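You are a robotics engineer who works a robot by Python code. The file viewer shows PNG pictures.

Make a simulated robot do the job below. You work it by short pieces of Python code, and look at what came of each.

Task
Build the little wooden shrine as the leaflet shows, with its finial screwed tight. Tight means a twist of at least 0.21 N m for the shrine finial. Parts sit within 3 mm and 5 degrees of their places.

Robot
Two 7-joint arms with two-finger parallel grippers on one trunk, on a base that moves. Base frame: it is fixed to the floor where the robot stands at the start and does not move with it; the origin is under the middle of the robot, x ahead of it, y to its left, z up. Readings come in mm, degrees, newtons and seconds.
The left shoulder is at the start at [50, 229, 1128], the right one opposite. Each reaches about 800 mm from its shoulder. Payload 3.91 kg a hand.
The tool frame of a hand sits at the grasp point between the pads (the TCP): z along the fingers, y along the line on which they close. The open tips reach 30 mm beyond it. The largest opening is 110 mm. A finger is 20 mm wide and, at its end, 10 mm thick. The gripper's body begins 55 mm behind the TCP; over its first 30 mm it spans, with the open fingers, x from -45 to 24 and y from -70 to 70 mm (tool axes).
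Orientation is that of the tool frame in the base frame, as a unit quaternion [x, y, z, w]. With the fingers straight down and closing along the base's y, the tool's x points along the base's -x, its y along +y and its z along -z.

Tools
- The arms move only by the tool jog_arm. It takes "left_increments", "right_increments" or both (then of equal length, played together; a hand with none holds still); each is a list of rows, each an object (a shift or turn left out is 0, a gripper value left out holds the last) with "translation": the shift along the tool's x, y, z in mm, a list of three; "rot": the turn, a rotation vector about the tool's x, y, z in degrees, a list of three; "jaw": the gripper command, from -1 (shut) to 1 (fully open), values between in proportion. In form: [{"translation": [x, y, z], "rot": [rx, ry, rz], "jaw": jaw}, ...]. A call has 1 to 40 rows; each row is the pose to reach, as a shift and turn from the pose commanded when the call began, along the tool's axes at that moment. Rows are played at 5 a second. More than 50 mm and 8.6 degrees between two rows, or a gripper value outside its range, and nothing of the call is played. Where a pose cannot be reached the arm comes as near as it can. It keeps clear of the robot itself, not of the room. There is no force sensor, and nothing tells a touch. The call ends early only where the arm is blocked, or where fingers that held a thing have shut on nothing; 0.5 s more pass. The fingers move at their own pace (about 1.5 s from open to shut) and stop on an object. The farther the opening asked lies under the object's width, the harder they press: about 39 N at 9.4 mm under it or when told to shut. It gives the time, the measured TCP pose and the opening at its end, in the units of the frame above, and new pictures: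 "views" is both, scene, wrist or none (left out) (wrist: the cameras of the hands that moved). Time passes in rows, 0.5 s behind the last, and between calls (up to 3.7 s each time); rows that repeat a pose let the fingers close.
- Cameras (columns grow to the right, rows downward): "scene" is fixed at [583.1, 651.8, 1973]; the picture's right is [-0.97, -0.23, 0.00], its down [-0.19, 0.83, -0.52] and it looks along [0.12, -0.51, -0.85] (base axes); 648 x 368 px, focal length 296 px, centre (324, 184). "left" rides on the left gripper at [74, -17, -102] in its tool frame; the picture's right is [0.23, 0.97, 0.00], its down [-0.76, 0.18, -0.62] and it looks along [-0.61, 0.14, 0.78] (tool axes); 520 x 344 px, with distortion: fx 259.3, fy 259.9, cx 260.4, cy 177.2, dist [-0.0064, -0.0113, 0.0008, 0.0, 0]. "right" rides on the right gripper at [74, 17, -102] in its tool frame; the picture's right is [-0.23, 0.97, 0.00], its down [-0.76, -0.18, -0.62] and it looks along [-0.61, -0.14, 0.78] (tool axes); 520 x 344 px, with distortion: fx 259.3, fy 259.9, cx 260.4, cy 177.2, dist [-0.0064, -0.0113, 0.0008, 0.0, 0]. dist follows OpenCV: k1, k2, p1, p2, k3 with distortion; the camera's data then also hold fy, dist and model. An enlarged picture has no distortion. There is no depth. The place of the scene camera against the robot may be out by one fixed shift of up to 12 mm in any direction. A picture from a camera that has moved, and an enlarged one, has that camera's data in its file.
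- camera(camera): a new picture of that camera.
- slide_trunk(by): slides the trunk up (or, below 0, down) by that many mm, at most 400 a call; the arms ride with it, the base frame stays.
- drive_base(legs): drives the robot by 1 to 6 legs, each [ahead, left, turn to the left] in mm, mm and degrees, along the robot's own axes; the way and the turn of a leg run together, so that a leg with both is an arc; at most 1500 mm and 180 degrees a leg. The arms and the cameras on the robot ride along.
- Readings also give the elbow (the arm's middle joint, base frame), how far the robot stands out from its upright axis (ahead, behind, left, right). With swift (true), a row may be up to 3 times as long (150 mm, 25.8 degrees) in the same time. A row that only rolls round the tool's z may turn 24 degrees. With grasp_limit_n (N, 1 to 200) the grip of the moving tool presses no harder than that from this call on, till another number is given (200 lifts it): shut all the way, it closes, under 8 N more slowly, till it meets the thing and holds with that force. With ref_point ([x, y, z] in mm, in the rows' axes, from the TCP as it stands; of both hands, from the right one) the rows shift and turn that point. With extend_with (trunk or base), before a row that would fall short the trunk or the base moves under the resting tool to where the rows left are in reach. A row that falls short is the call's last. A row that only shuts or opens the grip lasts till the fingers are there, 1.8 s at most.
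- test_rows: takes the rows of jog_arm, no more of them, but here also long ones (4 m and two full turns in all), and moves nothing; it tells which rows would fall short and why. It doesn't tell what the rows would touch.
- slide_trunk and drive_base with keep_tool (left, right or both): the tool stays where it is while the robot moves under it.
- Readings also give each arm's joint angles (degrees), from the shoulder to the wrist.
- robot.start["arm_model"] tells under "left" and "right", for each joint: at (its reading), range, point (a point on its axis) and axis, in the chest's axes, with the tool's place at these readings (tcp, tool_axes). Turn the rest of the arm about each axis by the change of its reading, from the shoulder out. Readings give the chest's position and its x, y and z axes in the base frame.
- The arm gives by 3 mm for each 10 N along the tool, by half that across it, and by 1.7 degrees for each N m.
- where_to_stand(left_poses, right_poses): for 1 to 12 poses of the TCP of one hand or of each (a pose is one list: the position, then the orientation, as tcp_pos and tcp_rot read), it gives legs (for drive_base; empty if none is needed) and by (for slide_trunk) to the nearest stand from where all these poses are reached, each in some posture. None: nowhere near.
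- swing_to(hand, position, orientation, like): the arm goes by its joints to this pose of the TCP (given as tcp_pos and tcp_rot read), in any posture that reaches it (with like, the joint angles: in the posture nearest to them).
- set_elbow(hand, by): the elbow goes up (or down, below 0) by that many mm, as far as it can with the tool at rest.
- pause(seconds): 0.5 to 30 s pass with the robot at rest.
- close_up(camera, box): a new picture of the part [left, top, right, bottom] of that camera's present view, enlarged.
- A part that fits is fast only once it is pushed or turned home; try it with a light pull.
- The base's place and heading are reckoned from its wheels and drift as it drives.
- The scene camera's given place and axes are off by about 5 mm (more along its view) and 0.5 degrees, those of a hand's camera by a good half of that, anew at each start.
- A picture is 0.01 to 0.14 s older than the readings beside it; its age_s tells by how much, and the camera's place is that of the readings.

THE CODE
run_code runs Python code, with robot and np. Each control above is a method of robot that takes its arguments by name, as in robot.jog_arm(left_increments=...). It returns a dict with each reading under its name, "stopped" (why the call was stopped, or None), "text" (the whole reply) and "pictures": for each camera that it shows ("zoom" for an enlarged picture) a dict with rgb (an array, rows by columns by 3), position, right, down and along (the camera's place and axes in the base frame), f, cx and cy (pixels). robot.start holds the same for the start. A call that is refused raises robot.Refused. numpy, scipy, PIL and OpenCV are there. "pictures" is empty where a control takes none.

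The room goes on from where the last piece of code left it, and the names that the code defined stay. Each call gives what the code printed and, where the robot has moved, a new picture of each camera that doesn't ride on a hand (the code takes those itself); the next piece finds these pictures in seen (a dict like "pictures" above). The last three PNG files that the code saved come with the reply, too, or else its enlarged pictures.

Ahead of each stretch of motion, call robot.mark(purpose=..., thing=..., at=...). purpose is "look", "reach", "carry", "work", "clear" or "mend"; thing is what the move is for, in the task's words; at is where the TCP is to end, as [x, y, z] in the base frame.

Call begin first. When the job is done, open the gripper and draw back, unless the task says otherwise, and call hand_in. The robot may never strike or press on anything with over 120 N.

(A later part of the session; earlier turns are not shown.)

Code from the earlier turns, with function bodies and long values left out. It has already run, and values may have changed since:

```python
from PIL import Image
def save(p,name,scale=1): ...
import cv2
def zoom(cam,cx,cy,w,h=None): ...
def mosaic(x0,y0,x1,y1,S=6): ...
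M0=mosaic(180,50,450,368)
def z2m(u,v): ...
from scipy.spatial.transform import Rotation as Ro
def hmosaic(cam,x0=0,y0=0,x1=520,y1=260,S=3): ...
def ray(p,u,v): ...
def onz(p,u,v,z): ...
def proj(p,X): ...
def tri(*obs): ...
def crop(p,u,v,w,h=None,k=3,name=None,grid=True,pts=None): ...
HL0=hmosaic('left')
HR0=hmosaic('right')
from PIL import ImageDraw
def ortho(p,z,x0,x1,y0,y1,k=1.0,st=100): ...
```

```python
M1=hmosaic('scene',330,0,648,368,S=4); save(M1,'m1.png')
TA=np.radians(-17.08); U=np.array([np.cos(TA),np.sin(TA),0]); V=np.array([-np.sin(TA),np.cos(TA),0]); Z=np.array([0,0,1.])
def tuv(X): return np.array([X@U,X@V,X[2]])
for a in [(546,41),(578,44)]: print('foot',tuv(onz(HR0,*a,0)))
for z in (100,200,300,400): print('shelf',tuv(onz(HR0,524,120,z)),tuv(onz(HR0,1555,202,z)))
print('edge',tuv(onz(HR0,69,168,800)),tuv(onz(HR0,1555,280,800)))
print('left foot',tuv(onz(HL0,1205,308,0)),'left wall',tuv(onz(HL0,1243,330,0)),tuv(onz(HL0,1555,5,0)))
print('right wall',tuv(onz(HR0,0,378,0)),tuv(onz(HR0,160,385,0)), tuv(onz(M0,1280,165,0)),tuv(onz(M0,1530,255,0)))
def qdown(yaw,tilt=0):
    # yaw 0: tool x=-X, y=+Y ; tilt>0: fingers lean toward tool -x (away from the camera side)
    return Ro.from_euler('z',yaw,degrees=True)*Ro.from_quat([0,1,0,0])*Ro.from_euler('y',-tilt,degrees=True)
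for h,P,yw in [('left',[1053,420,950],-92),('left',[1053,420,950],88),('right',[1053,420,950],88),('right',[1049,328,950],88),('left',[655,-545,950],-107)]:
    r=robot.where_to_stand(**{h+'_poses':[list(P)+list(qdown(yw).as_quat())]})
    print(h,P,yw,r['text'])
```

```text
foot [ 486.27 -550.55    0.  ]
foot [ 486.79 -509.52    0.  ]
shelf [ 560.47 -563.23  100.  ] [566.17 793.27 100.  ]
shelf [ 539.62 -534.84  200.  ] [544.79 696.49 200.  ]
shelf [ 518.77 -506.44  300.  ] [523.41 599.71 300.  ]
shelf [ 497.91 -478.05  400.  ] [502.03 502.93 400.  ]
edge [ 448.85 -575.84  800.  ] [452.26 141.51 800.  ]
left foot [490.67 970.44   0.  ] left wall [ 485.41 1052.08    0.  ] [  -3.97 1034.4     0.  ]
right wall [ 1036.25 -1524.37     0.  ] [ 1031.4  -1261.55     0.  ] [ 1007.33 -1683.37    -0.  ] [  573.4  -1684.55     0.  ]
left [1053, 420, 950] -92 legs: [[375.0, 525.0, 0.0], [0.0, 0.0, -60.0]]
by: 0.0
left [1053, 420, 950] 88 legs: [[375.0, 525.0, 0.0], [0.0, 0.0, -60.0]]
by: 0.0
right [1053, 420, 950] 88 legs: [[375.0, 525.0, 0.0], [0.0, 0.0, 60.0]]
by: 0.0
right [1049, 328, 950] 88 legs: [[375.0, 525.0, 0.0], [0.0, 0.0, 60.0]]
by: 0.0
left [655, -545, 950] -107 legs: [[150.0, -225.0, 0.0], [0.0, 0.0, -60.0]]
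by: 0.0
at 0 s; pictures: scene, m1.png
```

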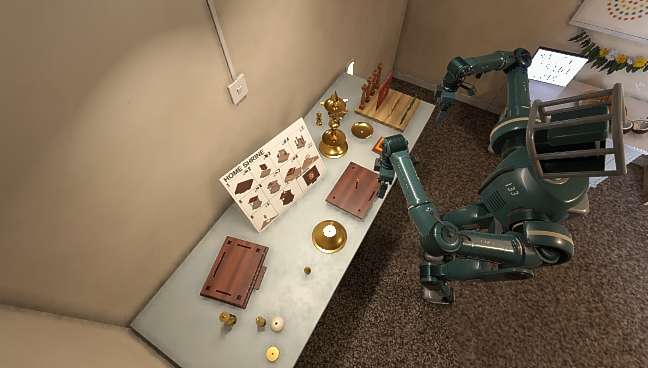

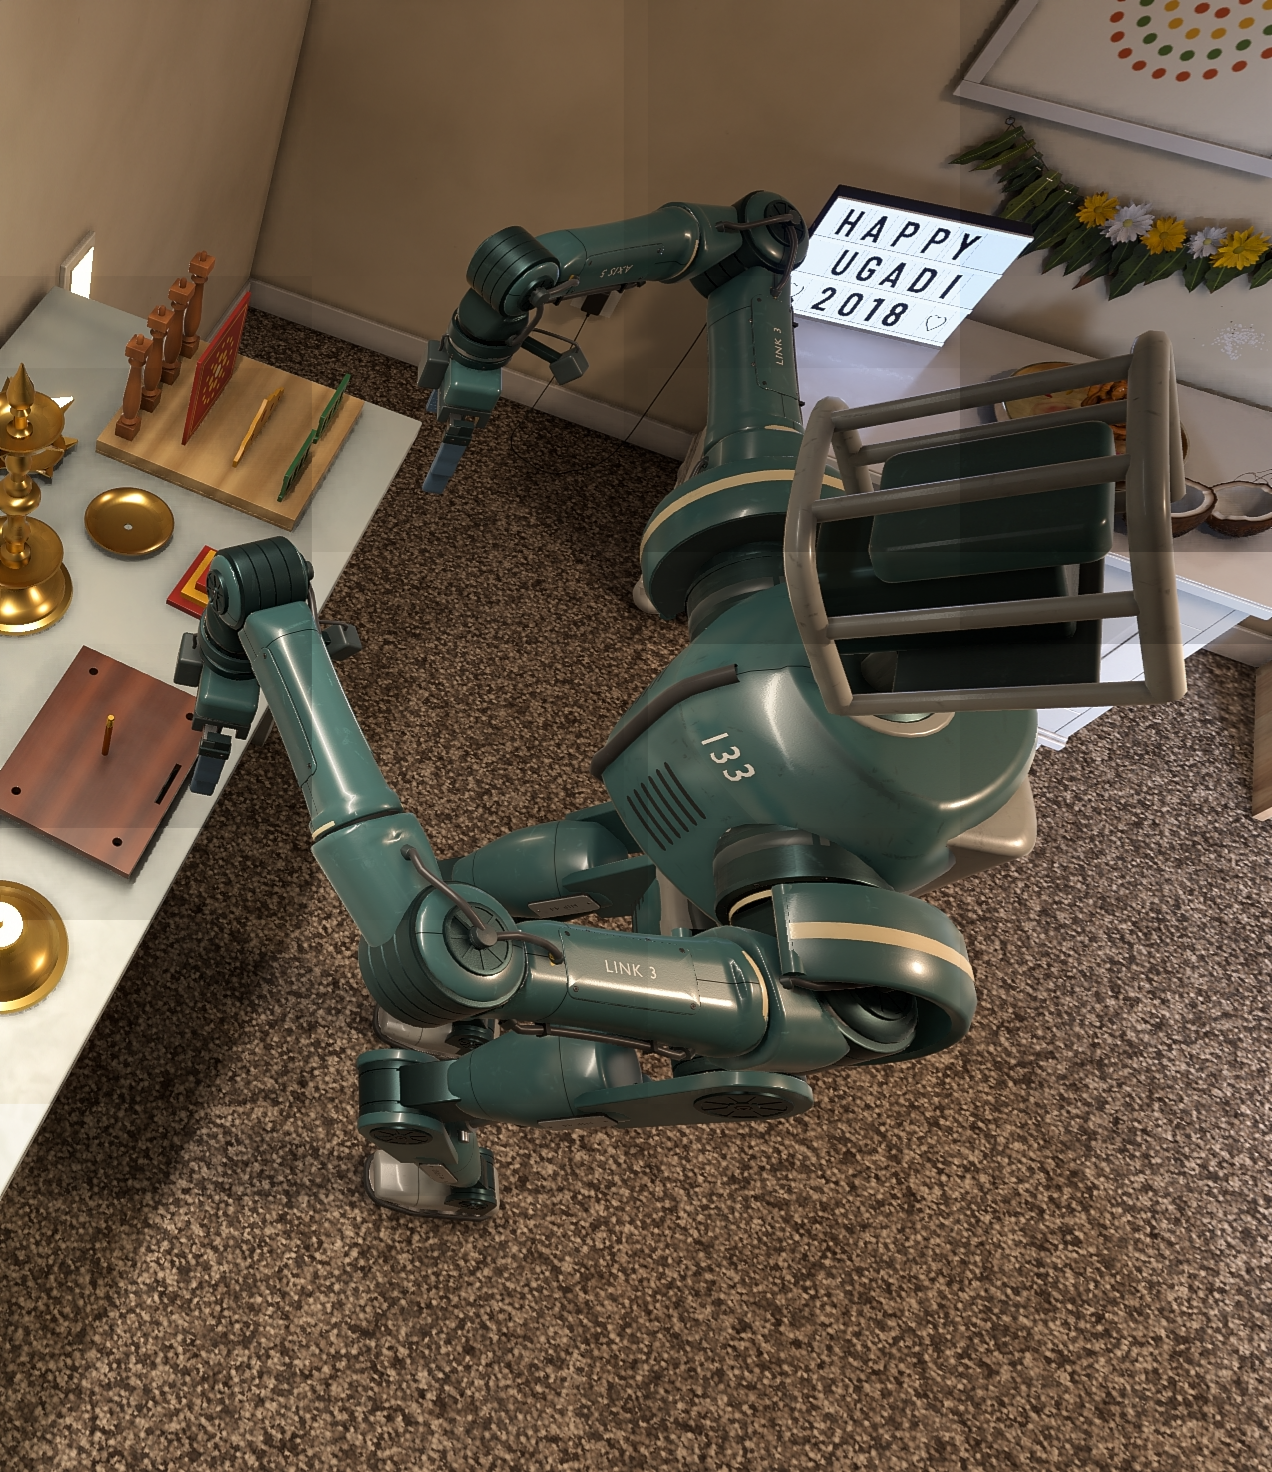

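```python
def ony(p,u,v,y):
    o,d=ray(p,u,v); return o+d*(y-o[1])/d[1]
print('toes',onz(M1,362,1178,10),onz(M1,373,1018,10))
for y in (80,100,120): print('knee',ony(M1,359,1085,y),'hip',ony(M1,745,1103,y+60),'knee hub',ony(M1,400,1135,y+45))
print('chest front',ony(M1,592,772,0),ony(M1,603,722,0),ony(M1,690,645,0),ony(M1,640,880,0), 'head',ony(M1,790,530,0))
print('lamp top',[ (z,onz(M0,933,245,z)) for z in (1080,1100,1120)])
print('leaflet top',[ (z,tuv(onz(M0,235,775,z)),tuv(onz(M0,732,404,z))) for z in (980,1000,1020,1040)], tuv(onz(M0,480,1100,800)),tuv(onz(M0,886,740,800)))
print('pillar top',[(z,onz(M0,1110,205,z)) for z in (960,970,980)],onz(M0,1091,348,820))
print('panel top',[(z,onz(M0,1200,245,z),onz(M0,1273,142,z)) for z in (940,950,960)],onz(M0,1176,364,820))
AM=robot.start['arm_model']
def fk(h,q,full=False):
    m=AM[h]; R=np.eye(3); t=np.zeros(3); pts=[]
    for i in range(7):
        p=np.array(m['point'][i]); a=np.array(m['axis'][i]); a=a/np.linalg.norm(a)
        pts.append(R@p+t)
        Ri=Ro.from_rotvec(a*np.radians(q[i]-m['at'][i])).as_matrix()
        t=R@(p-Ri@p)+t; R=R@Ri
    P=R@np.array(m['tcp'])+t; Rt=R@np.array(m['tool_axes']).T
    return (P,Rt,np.array(pts)) if full else (P,Rt)
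for h in ('left','right'):
    P,Rt,pts=fk(h,[0,0,0,0,0,0,0],True); print(P,Rt,pts)
for e in (2,10,20,30,40,50):
    P,Rt,pts=fk('left',[0,0,0,e,0,0,0],True); print(e,np.linalg.norm(pts[5]-pts[1]))
r=robot.test_rows(left_increments=[{'translation':[-d,187,0]} for d in (0,50,100,120,140,150,160,180)]); print(r['text'])
```

```text
toes [ 75.89 139.3   10.  ] [  73.91 -127.37   10.  ]
knee [155.38  80.   270.81] hip [-150.48  140.    674.83] knee hub [ 83.61 125.   230.52]
knee [170.34 100.   330.35] hip [-121.82  160.    725.56] knee hub [102.57 145.   296.67]
knee [185.3  120.   389.89] hip [-93.15 180.   776.29] knee hub [121.53 165.   362.82]
chest front [ 157.88    0.   1033.54] [ 181.75    0.   1110.63] [ 167.71    0.   1227.71] [ 35.58   0.   859.11] head [ 167.99    0.   1360.43]
lamp top [(1080, array([ 768.53, -359.37, 1080.  ])), (1100, array([ 764.38, -336.72, 1100.  ])), (1120, array([ 760.22, -314.08, 1120.  ]))]
leaflet top [(980, array([1044.21,  459.21,  980.  ]), array([939.77,  10.86, 980.  ])), (1000, array([1030.55,  465.96, 1000.  ]), array([ 928.22,   26.64, 1000.  ])), (1020, array([1016.89,  472.71, 1020.  ]), array([ 916.66,   42.42, 1020.  ])), (1040, array([1003.23,  479.46, 1040.  ]), array([ 905.1,   58.2, 1040. ]))] [838.67 520.1  800.  ] [743.59 113.07 800.  ]
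pillar top [(960, array([ 658.32, -577.32,  960.  ])), (970, array([ 657.58, -565.19,  970.  ])), (980, array([ 656.83, -553.06,  980.  ]))] [ 655.25 -554.02  820.  ]
panel top [(940, array([ 577.83, -569.45,  940.  ]), array([ 532.46, -716.1 ,  940.  ])), (950, array([ 577.88, -557.63,  950.  ]), array([ 532.95, -702.86,  950.  ])), (960, array([ 577.93, -545.81,  960.  ]), array([ 533.44, -689.61,  960.  ]))] [ 577.68 -551.68  820.  ]
[  49.98  229.03 -799.94] [[-1.  0. -0.]
 [ 0.  1.  0.]
 [ 0.  0. -1.]] [[  50.    164.6     0.  ]
 [  50.    229.      0.  ]
 [  50.04  228.99  -93.02]
 [  70.06  228.93 -309.95]
 [  49.95  228.94 -405.91]
 [  49.93  228.95 -609.94]
 [  49.97  229.01 -664.94]]
[  49.94 -229.25 -799.93] [[-1.  0. -0.]
 [ 0.  1. -0.]
 [ 0. -0. -1.]] [[  50.   -164.6     0.  ]
 [  50.   -229.      0.  ]
 [  49.99 -229.02  -92.98]
 [  69.99 -229.06 -309.97]
 [  49.94 -229.06 -405.98]
 [  49.97 -229.13 -609.93]
 [  49.96 -229.15 -664.93]]
2 610.5494209230602
10 611.1237861575872
20 607.6570284305085
30 599.5668856515176
40 586.9149803278925
50 569.7976877067631
left hand would fall short: row 6, 7, 8 (row 6: joint 7 at its end (1 is at the shoulder); short by 9.0 mm and 0.0 degrees; no clear posture reaches the last pose from here; it does with the base 100.0 mm ahead and 0.0 to the left; it does with the tool turned by [0.0, -30.0, 0.0] degrees about the base axes; with extend_with the robot looks for a place from which the rows are in reach)
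at 0 s; pictures: scene
```

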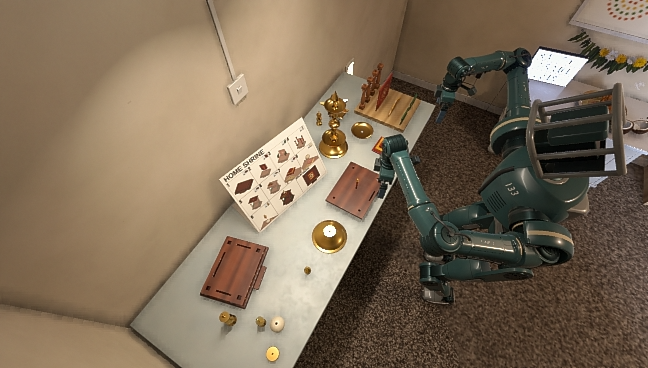

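```python
print('cabinet',tuv(onz(M1,1130,555,750)),tuv(onz(M1,1040,745,50)),tuv(onz(M1,645,605,0)))
ST={k:v for k,v in robot.start.items() if k not in('pictures','arm_model')}
LOG=[]
def upd(r,show=True):
    for k,v in r.items():
        if k!='pictures': ST[k]=v
    LOG.append(dict(ST))
    if show: stat()
    return r
def stat():
    print('t',ST['clock'],'stopped',ST['stopped'],'robot',ST['robot x, y, heading'],'uv',tuv(np.array(ST['chest position'])),'out',ST['stands out'])
    for h in('left','right'):
        P,R=pose(h); M=R.as_matrix()
        print(' ',h,P,'uv',tuv(P)[:2],'yaw %.2f'%np.degrees(np.arctan2(-M[0,1],M[1,1])),'zdir(deg)',np.degrees(M[:2,2]),'gap',ST[h+'_finger_gap'],'q',ST[h+'_joint angles'],'elb uv',tuv(np.array(ST[h+'_elbow'])))
def pose(h): return np.array(ST[h+'_tcp_pos'],float),Ro.from_quat(ST[h+'_tcp_rot'])
def W(u,v,z): return U*u+V*v+Z*z
TY=-17.08
def jawv(mm): return float(np.clip(mm/55-1,-1,1))
def rpose():
    c=np.array(ST['chest position']); ax=np.array(ST['chest axes'])
    return c[:2],np.degrees(np.arctan2(ax[0][1],ax[0][0]))
def leg(p0,h0,p1,h1):
    th=np.radians(h1-h0); d=np.array(p1[:2])-np.array(p0[:2])
    a=-np.radians(h0)-th/2; k=1 if abs(th)<1e-6 else (th/2)/np.sin(th/2)
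    return [float(k*(np.cos(a)*d[0]-np.sin(a)*d[1])),float(k*(np.sin(a)*d[0]+np.cos(a)*d[1])),float(h1-h0)]
def drive(*tg,**kw):
    p,h=rpose(); legs=[]
    for (u,v,hd) in tg:
        q=W(u,v,0); legs.append(leg(p,h,q,hd+TY)); p,h=q,hd+TY
    print('legs',np.array(legs))
    r=robot.drive_base(legs=legs,**kw); upd(r); return r
robot.mark(purpose='reach',thing='back panel',at=[555,-624,940])
r=drive((175,-430,0))
print(r['text'])
```

```text
cabinet [-445.14 -876.42  750.  ] [ -791.98 -1224.08    50.  ] [  -72.98 -1236.06     0.  ]
legs [[ 110.21 -453.52  -17.08]]
t 4.3 stopped None robot [44.6, -464.9, -16.4] uv [ 179.69 -432.29 1127.6 ] out [551.0, 295.0, 352.0, 596.0]
  left [ 541.1 -569.1 1071.9] uv [ 684.38 -385.08] yaw -16.55 zdir(deg) [0.02 0.11] gap 110.0 q [104.6, 15.1, -87.2, 74.6, -78.1, 99.9, -119.1] elb uv [ 519.21 -137.57 1206.4 ]
  right [ 246.4 -900.7 1082.2] uv [ 500.07 -788.61] yaw -16.55 zdir(deg) [-0.11  0.02] gap 110.1 q [-3.2, 105.5, 24.5, 121.8, -65.5, 98.9, -142.5] elb uv [ 255.64 -956.29 1217.1 ]
clock: 4.3
left_tcp_pos: [541.1, -569.1, 1071.9]
left_tcp_rot: [0.144, 0.99, 0.001, 0.0]
left_finger_gap: 110.0
left_joint angles: [104.6, 15.1, -87.2, 74.6, -78.1, 99.9, -119.1]
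left_elbow: [455.9, -284.0, 1206.4]
right_tcp_pos: [246.4, -900.7, 1082.2]
right_tcp_rot: [0.144, 0.99, 0.0, -0.001]
right_finger_gap: 110.1
right_joint angles: [-3.2, 105.5, 24.5, 121.8, -65.5, 98.9, -142.5]
right_elbow: [-36.5, -989.2, 1217.1]
trunk travel left (down, up): [-348.0, 155.0]
robot x, y, heading: [44.6, -464.9, -16.4]
stands out: [551.0, 295.0, 352.0, 596.0]
chest position: [44.8, -466.0, 1127.6]
chest axes: [[0.9584, -0.2855, -0.0002], [0.2855, 0.9584, 0.0006], [0.0, -0.0006, 1.0]]
at 4 s; pictures: scene
```

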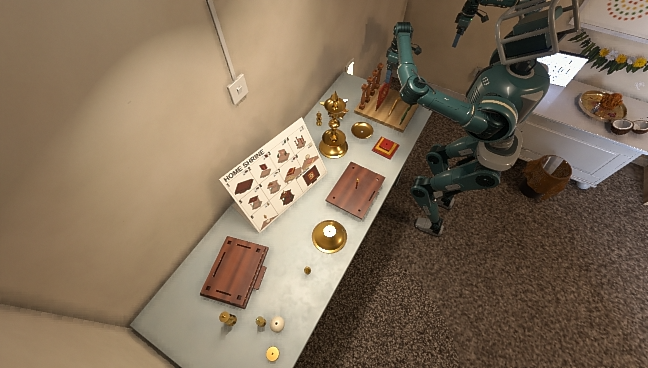

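```python
PICS={}
def shot(cam,name,S=3,box=(0,0,520,260),sv=True):
    p=hmosaic(cam,*box,S=S); p['st']=dict(ST); PICS[name]=p
    if sv: save(p,name+'.png')
    return p
HL0['st']=LOG and dict({k:v for k,v in robot.start.items() if k not in('pictures','arm_model')}); HR0['st']=HL0['st']; PICS['L0']=HL0; PICS['R0']=HR0
L1=shot('left','L1'); R1=shot('right','R1')
def camintool(p):
    h=p['cam']; P=np.array(p['st'][h+'_tcp_pos']); R=Ro.from_quat(p['st'][h+'_tcp_rot']).as_matrix()
    return R.T@(p['position']-P), R.T@np.array([p['right'],p['down'],p['along']]).T
with np.printoptions(precision=4):
  for n,p in PICS.items():
    a,b=camintool(p); print(n,a,b.T.ravel())
```

```text
L0 [  73.5277  -16.3528 -102.6472] [ 0.2259  0.9742 -0.0001 -0.7631  0.1769 -0.6217 -0.6056  0.1404  0.7833]
R0 [  72.6961   17.6    -102.0456] [-0.2278  0.9737  0.0005 -0.7625 -0.1781 -0.6219 -0.6054 -0.1421  0.783 ]
L1 [  74.5664  -17.8812 -102.3141] [ 0.2289  0.9734  0.001  -0.7603  0.1795 -0.6243 -0.6079  0.1421  0.7812]
R1 [  74.0563   16.0991 -101.6583] [-0.2259  0.9741 -0.001  -0.7612 -0.1771 -0.624  -0.608  -0.1402  0.7815]
at 4 s; pictures: L1.png, R1.png
```

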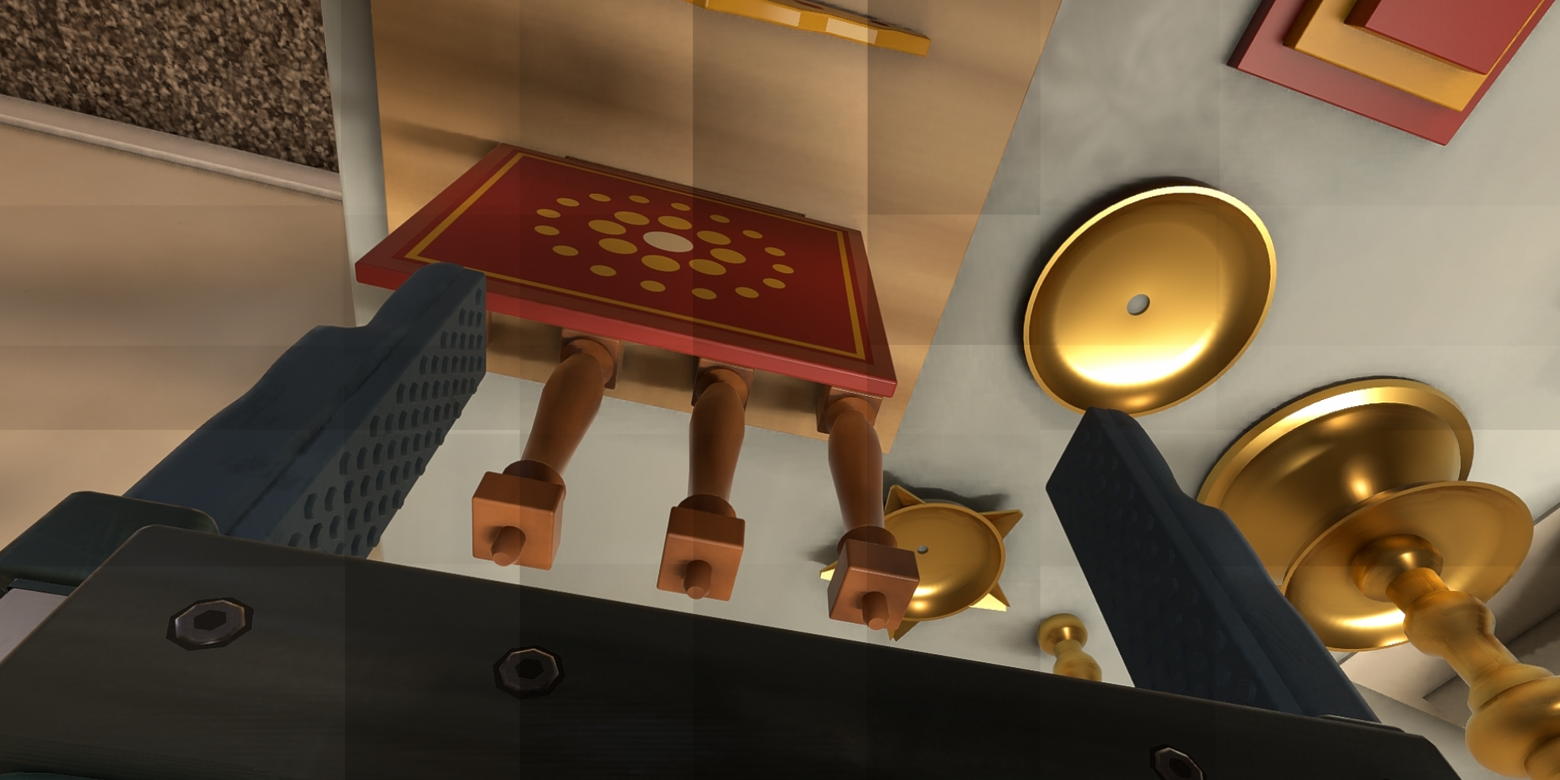

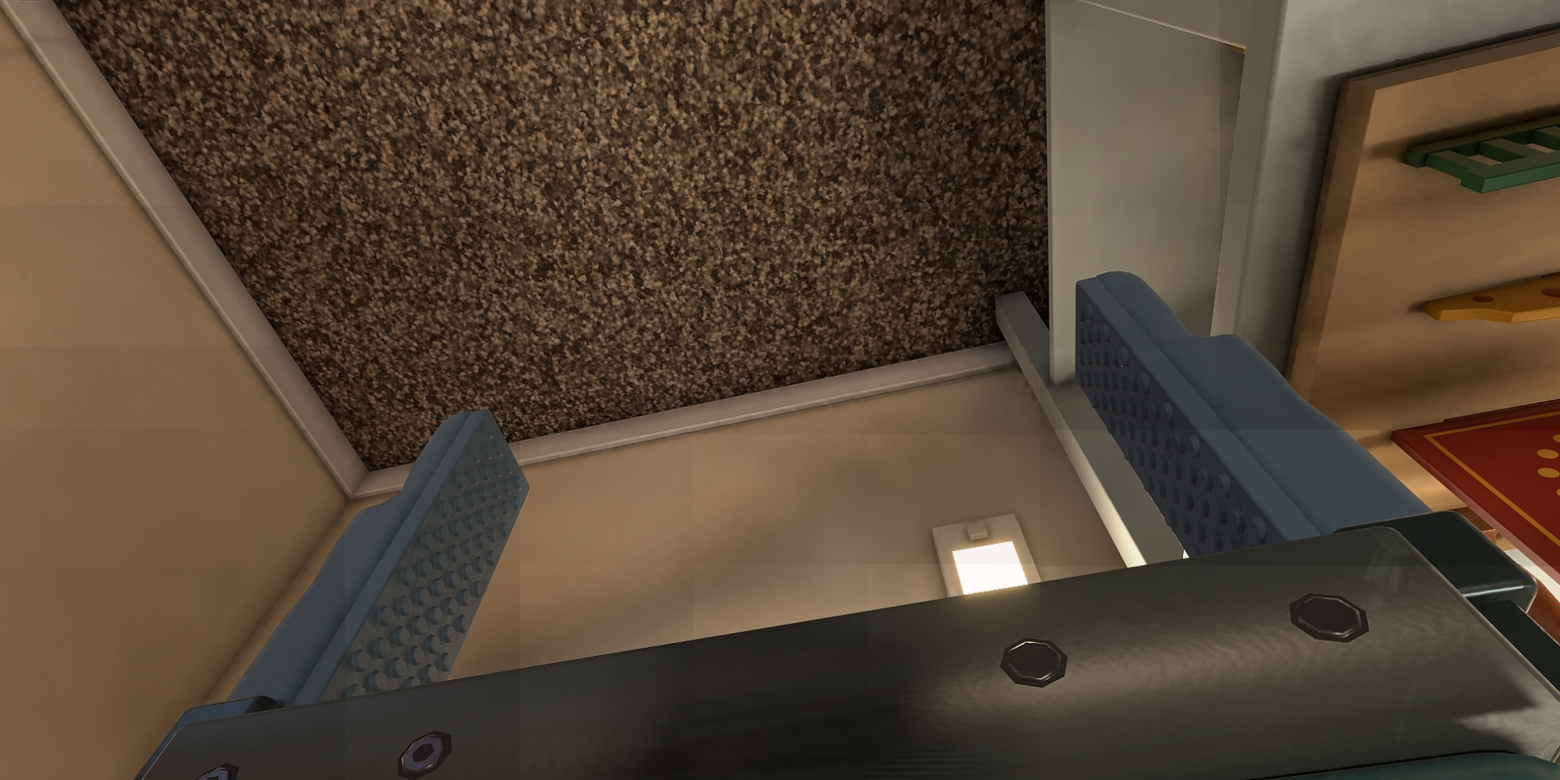

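```python
def nomR(h):
    s=-1 if h=='left' else 1
    az=np.radians(13.17)*s; pt=np.arccos(0.7821)
    rad=np.array([np.cos(az),np.sin(az),0]); al=-rad*np.sin(pt)+Z*np.cos(pt); rt=np.array([-np.sin(az),np.cos(az),0]); dn=np.cross(al,rt)
    return np.array([rt,dn,al]).T
NOM={'left':(np.array([73.7,-17.2,-102.2]),nomR('left')),'right':(np.array([73.7,17.2,-102.2]),nomR('right'))}
print(NOM['left'][1].T)
def toolcam(p):
    t,R=NOM[p['cam']]; q=dict(p); q['position']=t; q['right'],q['down'],q['along']=R.T; return q
for p,pts in ((L1,[(485,272,-55),(485,372,-55),(1088,407,55),(1046,487,55)]),(R1,[(1077,282,55),(1077,378,55),(489,410,-55),(529,487,-55)])):
    for u,v,y in pts: print(p['cam'],ony(toolcam(p),u,v,y))
for a in [(503,144),(861,231),(567,156),(805,214)]: print('bottom',tuv(onz(L1,*a,820)))
for z in (950,953,956):
  print([tuv(onz(L1,*a,z)) for a in [(355,263),(896,384),(355,279),(895,398)]])
for z in (965,970,975):
  print([tuv(onz(L1,*a,z)) for a in [(664,536),(743,547),(729,600),(656,589)]])
print('tray',tuv(onz(L1,889,454,820)),tuv(onz(L1,1060,0,820)),tuv(onz(L1,371,0,820)))
ims=[crop(L1,485,320,160,k=4),crop(L1,1070,445,160,k=4),crop(R1,510,445,160,k=4),crop(R1,1077,330,160,k=4)]
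def tile(ims,n,name):
    w=max(i.width for i in ims);h=max(i.height for i in ims)
    o=Image.new('RGB',(w*n,h*((len(ims)+n-1)//n)))
    for i,m in enumerate(ims): o.paste(m,(w*(i%n),h*(i//n)))
    o.save(name)
tile(ims,2,'t.png')
```

```text
[[ 0.23  0.97  0.  ]
 [-0.76  0.18 -0.62]
 [-0.61  0.14  0.78]]
left [ 16.08 -55.    27.64]
left [ -2.84 -55.    27.43]
left [16.38 55.   25.8 ]
left [-1.98 55.   25.27]
right [14.24 55.   27.85]
right [-4.21 55.   27.67]
right [ 13.2  -55.    30.13]
right [ -5.24 -55.    29.77]
bottom [ 711.59 -497.99  820.  ]
bottom [ 710.04 -342.41  820.  ]
bottom [ 709.92 -471.76  820.  ]
bottom [ 708.9  -368.51  820.  ]
[array([ 716.72, -504.3 ,  950.  ]), array([ 716.51, -339.67,  950.  ]), array([ 721.67, -504.75,  950.  ]), array([ 721.38, -338.33,  950.  ])]
[array([ 715.29, -502.96,  953.  ]), array([ 715.09, -340.53,  953.  ]), array([ 720.18, -503.4 ,  953.  ]), array([ 719.89, -339.21,  953.  ])]
[array([ 713.87, -501.62,  956.  ]), array([ 713.66, -341.39,  956.  ]), array([ 718.68, -502.05,  956.  ]), array([ 718.4 , -340.09,  956.  ])]
[array([ 783.9 , -402.78,  965.  ]), array([ 782.27, -375.21,  965.  ]), array([ 808.48, -374.93,  965.  ]), array([ 809.37, -401.97,  965.  ])]
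[array([ 779.75, -402.8 ,  970.  ]), array([ 778.15, -375.9 ,  970.  ]), array([ 803.73, -375.63,  970.  ]), array([ 804.6 , -402.01,  970.  ])]
[array([ 775.59, -402.83,  975.  ]), array([ 774.03, -376.58,  975.  ]), array([ 798.99, -376.32,  975.  ]), array([ 799.84, -402.06,  975.  ])]
tray [ 819.05 -292.38  820.  ] [ 610.76 -295.08  820.  ] [ 672.51 -547.33  820.  ]
at 4 s; pictures: t.png
```

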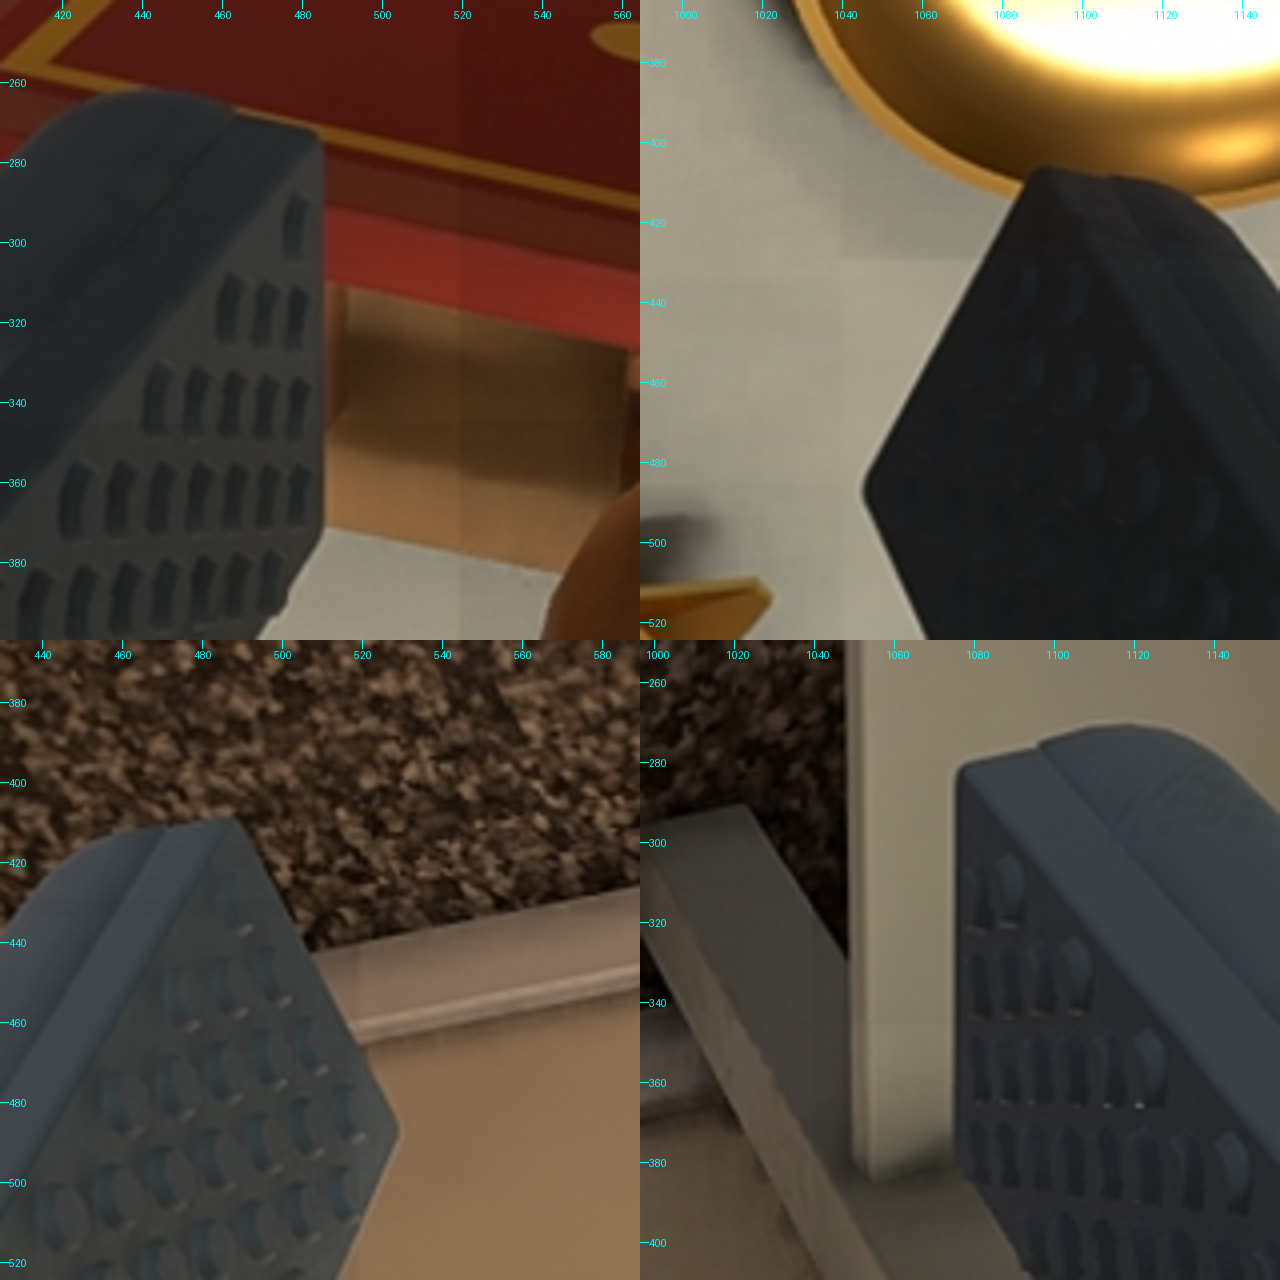

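```python
from scipy.spatial.transform import Slerp
def camtcp(p):
    t,Rc=NOM[p['cam']]
    Rw=np.array([p['right'],p['down'],p['along']]).T
    R=Ro.from_matrix(Rw@Rc.T)
    return np.array(p['position'])-R.apply(t),R
def fpose(h):
    p=robot.camera(camera=h)['pictures'][h]; p['cam']=h
    return camtcp(p)
def yawof(R):
    M=R.as_matrix(); return np.degrees(np.arctan2(-M[0,1],M[1,1]))
def plan(paths,win=1.6,vmax=44,wmax=7.8,start=None):
    # paths: {hand:[dict(P,R,jaw,v)...]} lists of equal length, played together
    hs=list(paths); n=len(paths[hs[0]]); K={}
    for h in hs:
        P0,R0=(start or {}).get(h) or fpose(h); Ps=[P0];Rs=[R0];Js=[None];Vs=[]
        for w in paths[h]:
            Ps.append(np.array(w['P'],float) if 'P' in w else Ps[-1]+np.array(w.get('d',[0,0,0]),float))
            Rs.append(w['R'] if 'R' in w else (Ro.from_euler('z',w.get('dyaw',0),degrees=True)*Rs[-1])); Js.append(w.get('jaw',Js[-1])); Vs.append((w.get('v',vmax),w.get('w',wmax)))
        K[h]=(np.array(Ps),Rs,Js,Vs)
    T=[0]
    for i in range(n):
        T.append(T[-1]+max(0.3,*[max(np.linalg.norm(K[h][0][i+1]-K[h][0][i])/K[h][3][i][0],np.degrees((K[h][1][i].inv()*K[h][1][i+1]).magnitude())/K[h][3][i][1]) for h in hs]))
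    T=np.array(T); N=int(np.ceil(T[-1]+win-0.3)); tot=T[-1]+win
    ts=np.arange(1,N+1)*tot/N
    out={}
    for h in hs:
        Ps,Rs,Js,Vs=K[h]; sl=Slerp(T,Ro.concatenate(Rs)); rows=[]; R0=Rs[0]
        for t in ts:
            s=np.clip(t-np.linspace(0,win,17),0,T[-1])
            P=np.array([np.interp(s,T,Ps[:,k]).mean() for k in range(3)]); R=sl(s).mean()
            row={'translation':[float(x) for x in R0.inv().apply(P-Ps[0])],'rot':[float(x) for x in (R0.inv()*R).as_rotvec(degrees=True)]}
            j=Js[min(n,int(np.searchsorted(T,max(t-win/2,1e-6))))]
            if j is not None: row['jaw']=jawv(j)
            rows.append(row)
        out[h+'_increments']=rows
    return out
def go(paths,test=True,dry=False,win=1.6,start=None,**kw):
    rows=plan(paths,win=win,start=start); n=len(list(rows.values())[0])
    if test:
        t=robot.test_rows(**rows)['text']
        if dry or 'short' in t and 'would fall short' in t:
            print('NOT MOVED',n,t); return None
    r=robot.jog_arm(**rows,**kw); print('rows',n); upd(r); return r
def D(yawt,tilt=0): return qdown(TY+yawt,tilt)
pa={'left':[dict(P=W(713,-421,1030),R=D(90),jaw=40)],'right':[dict(P=W(560,-640,1020),R=D(-75),jaw=40)]}
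print(robot.test_rows(**plan(pa))['text'])
robot.mark(purpose='reach',thing='back panel',at=list(W(713,-421,950)))
go(pa)
L2=shot('left','L2'); R2=shot('right','R2')
```

```text
every row is in reach
rows 13
t 7.5 stopped None robot [44.6, -464.5, -16.4] uv [ 178.87 -430.97 1127.2 ] out [590.0, 295.0, 310.0, 502.0]
  left [ 557.4 -610.9 1029.5] uv [ 712.24 -420.24] yaw 72.75 zdir(deg) [-0.18 -0.14] gap 39.8 q [102.7, 6.8, -93.3, 63.2, -77.7, 94.0, -34.2] elb uv [ 532.41 -182.58 1194.1 ]
  right [ 348.9 -775.7 1021.4] uv [ 561.34 -639.01] yaw -92.11 zdir(deg) [ 0.32 -0.17] gap 40.2 q [-35.5, 137.3, 40.8, 119.9, -59.4, 68.4, -50.0] elb uv [ 382.54 -858.93 1312.2 ]
at 8 s; pictures: scene, L2.png, R2.png
```

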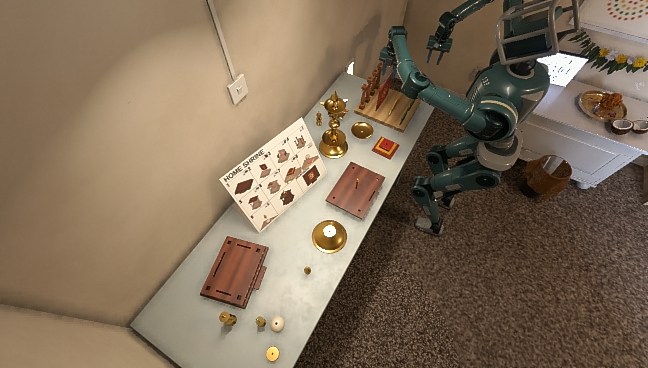

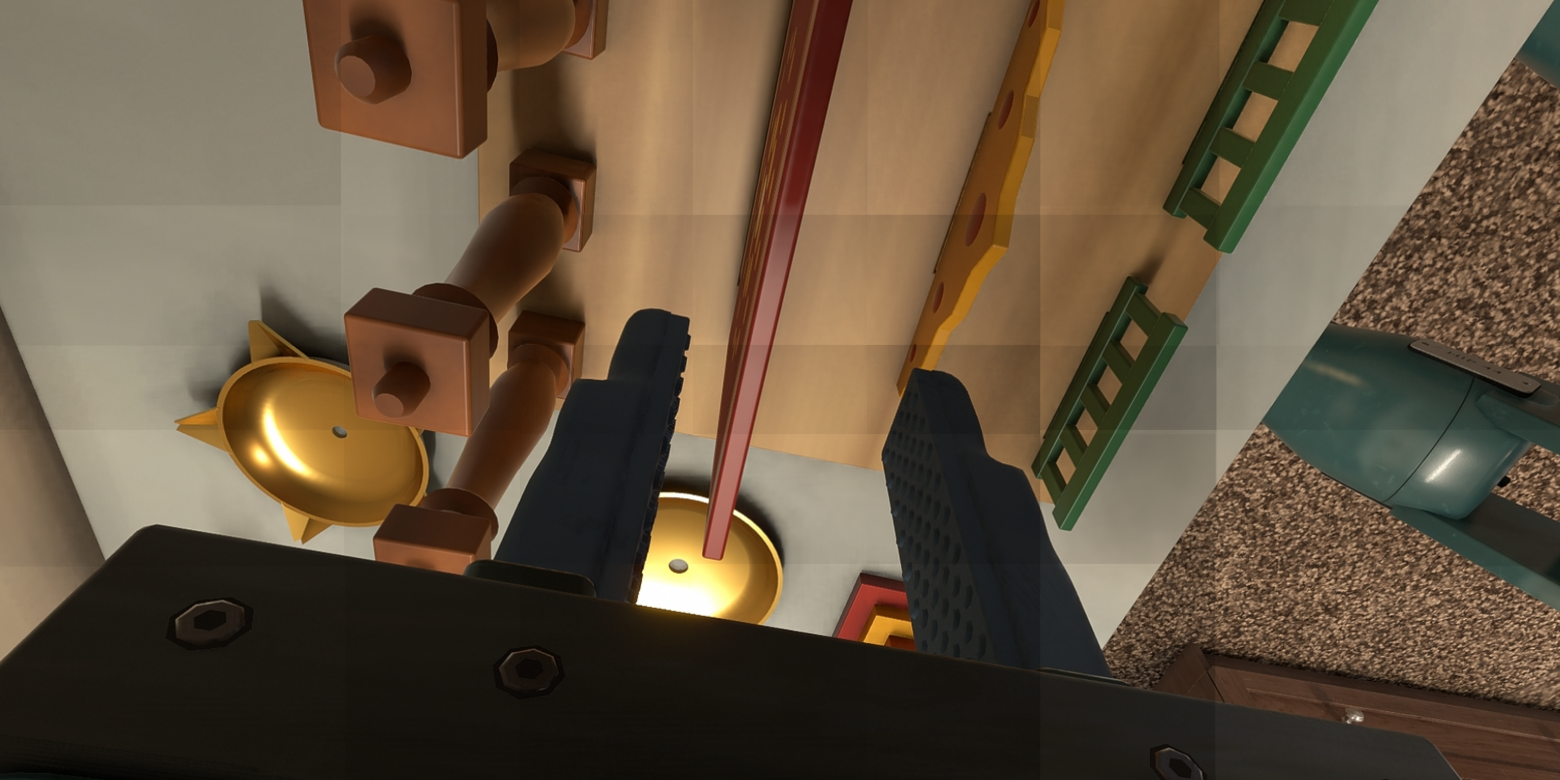

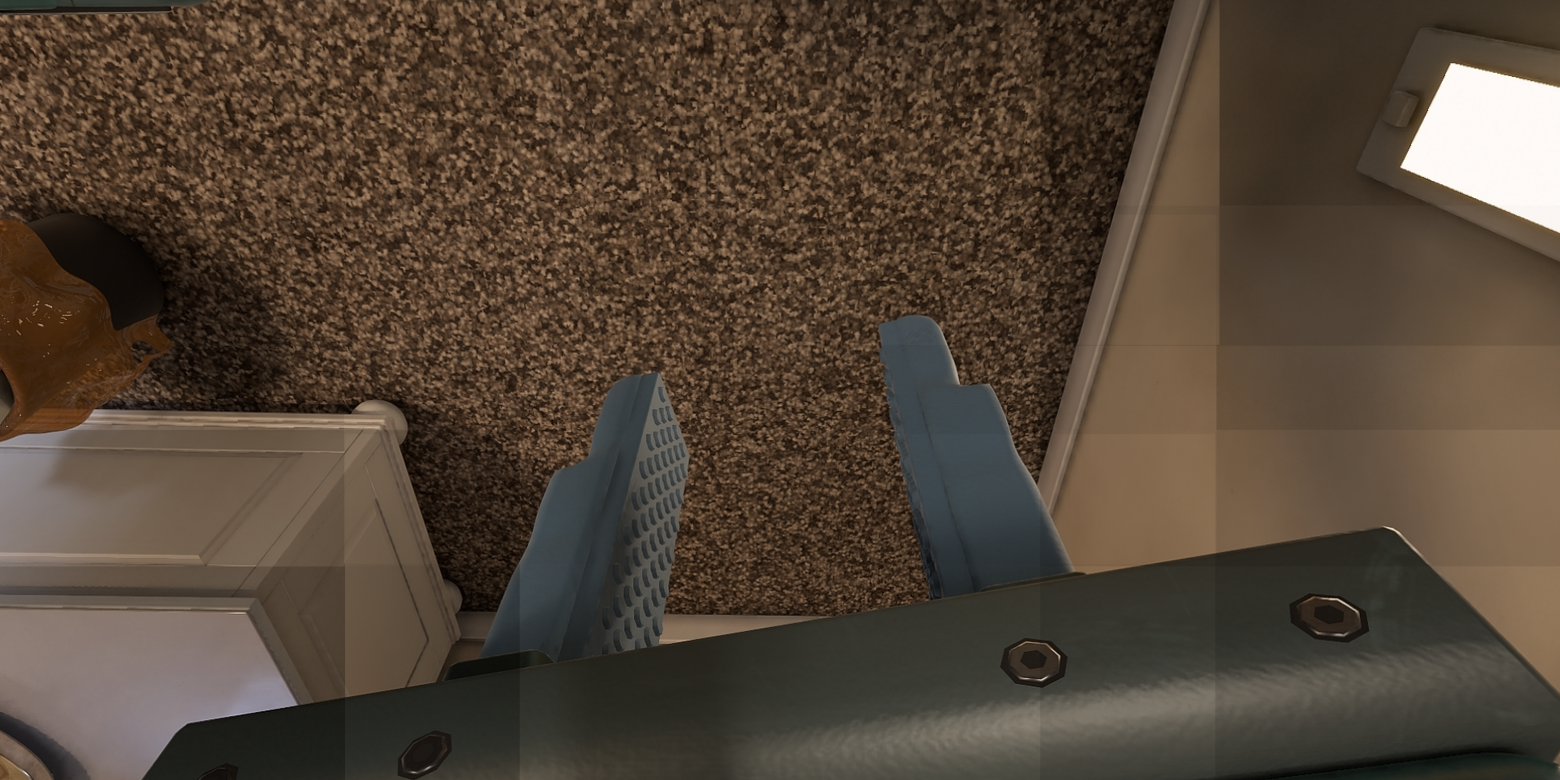

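```python
M0['cam']='scene'; PICS['M0']=M0
STOP={'L0':0,'R0':0,'L1':1,'R1':1,'L2':1,'R2':1}
OBS={
'dish':{'L1':(1138,304),'L2':(678,566),'M0':(1091.5,490.5)},
'star':{'L1':(923,549),'L2':(339,431)},
'p2peg':{'L1':(696,591),'L2':(388,404)},'p3peg':{'L1':(502,558),'L2':(356,75)},
'p2f-':{'L1':(664,536),'L2':(475,336)},'p2f+':{'L1':(743,547),'L2':(470,437)},'p2b+':{'L1':(729,600),'L2':(357,416)},'p2b-':{'L1':(656,589),'L2':(345,314)},
'p3f+':{'L1':(558,512),'L2':(462,158)},'p3b+':{'L1':(552,570),'L2':(319,126)},
'pantf+':{'L1':(896,384),'L2':(722,559)},'pantb+':{'L1':(895,398),'L2':(702,556)},'pantf-':{'L1':(355,263),'R1':(1393,432),'M0':(1277,142)},
'stb-':{'L1':(1234,68),'L2':(859,584),'M0':(1210,519),'R0':(810,510)},'stb+':{'L1':(1445,146),'M0':(1150,598),'R0':(977,526)},
'sp1':{'L1':(1023,511),'L2':(302,543)},'sp2':{'L1':(893,485),'L2':(251,322)},'sp3':{'L1':(819,575),'L2':(176,428)},
'rf-':{'M0':(1185,775),'L0':(384,55)},'rf+':{'M0':(1075,963),'L0':(801,296)},'rb+':{'M0':(924,886),'L0':(681,489)},'rod':{'M0':(1066,776),'L0':(514,388)},
'rcb+':{'M0':(873,903),'L0':(704,544)},'rcf+':{'M0':(1095,1012),'L0':(887,274)},'rcb-':{'M0':(1026,669),'L0':(249,343)},'disc':{'M0':(555,1822),'L0':(1523,722)},'stud':{'M0':(898,1080),'L0':(1002,567)},
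'sl1':{'L0':(563,102),'R0':(1466,392)},'sl2':{'L0':(557,117),'R0':(1458,405)},
'tc':{'M0':(1532,334),'R0':(69,168)},'trf+':{'M0':(1341,482),'R0':(668,388)},'trf-':{'M0':(1447,300),'R0':(171,354),'R1':(1376,89)},'trb+':{'M0':(1045,358),'L1':(889,454)},
}
def chk(name,keys=None,k=5,w=40,n=8,out='t.png'):
    ims=[]
    for key,o in OBS.items():
        if keys and key not in keys: continue
        for nm,(u,v) in o.items():
            if nm in name:
                im=crop(PICS[nm],u,v,w,k=k,pts=[(u,v)]); ImageDraw.Draw(im).text((60,w*k-12),nm+' '+key,fill=(255,255,0)); ims.append(im)
    tile(ims,n,out)
chk(['L1','L2'])
chk(['M0','L0','R0','R1'],out='t2.png')
```

```text
at 8 s; pictures: t.png, t2.png
```

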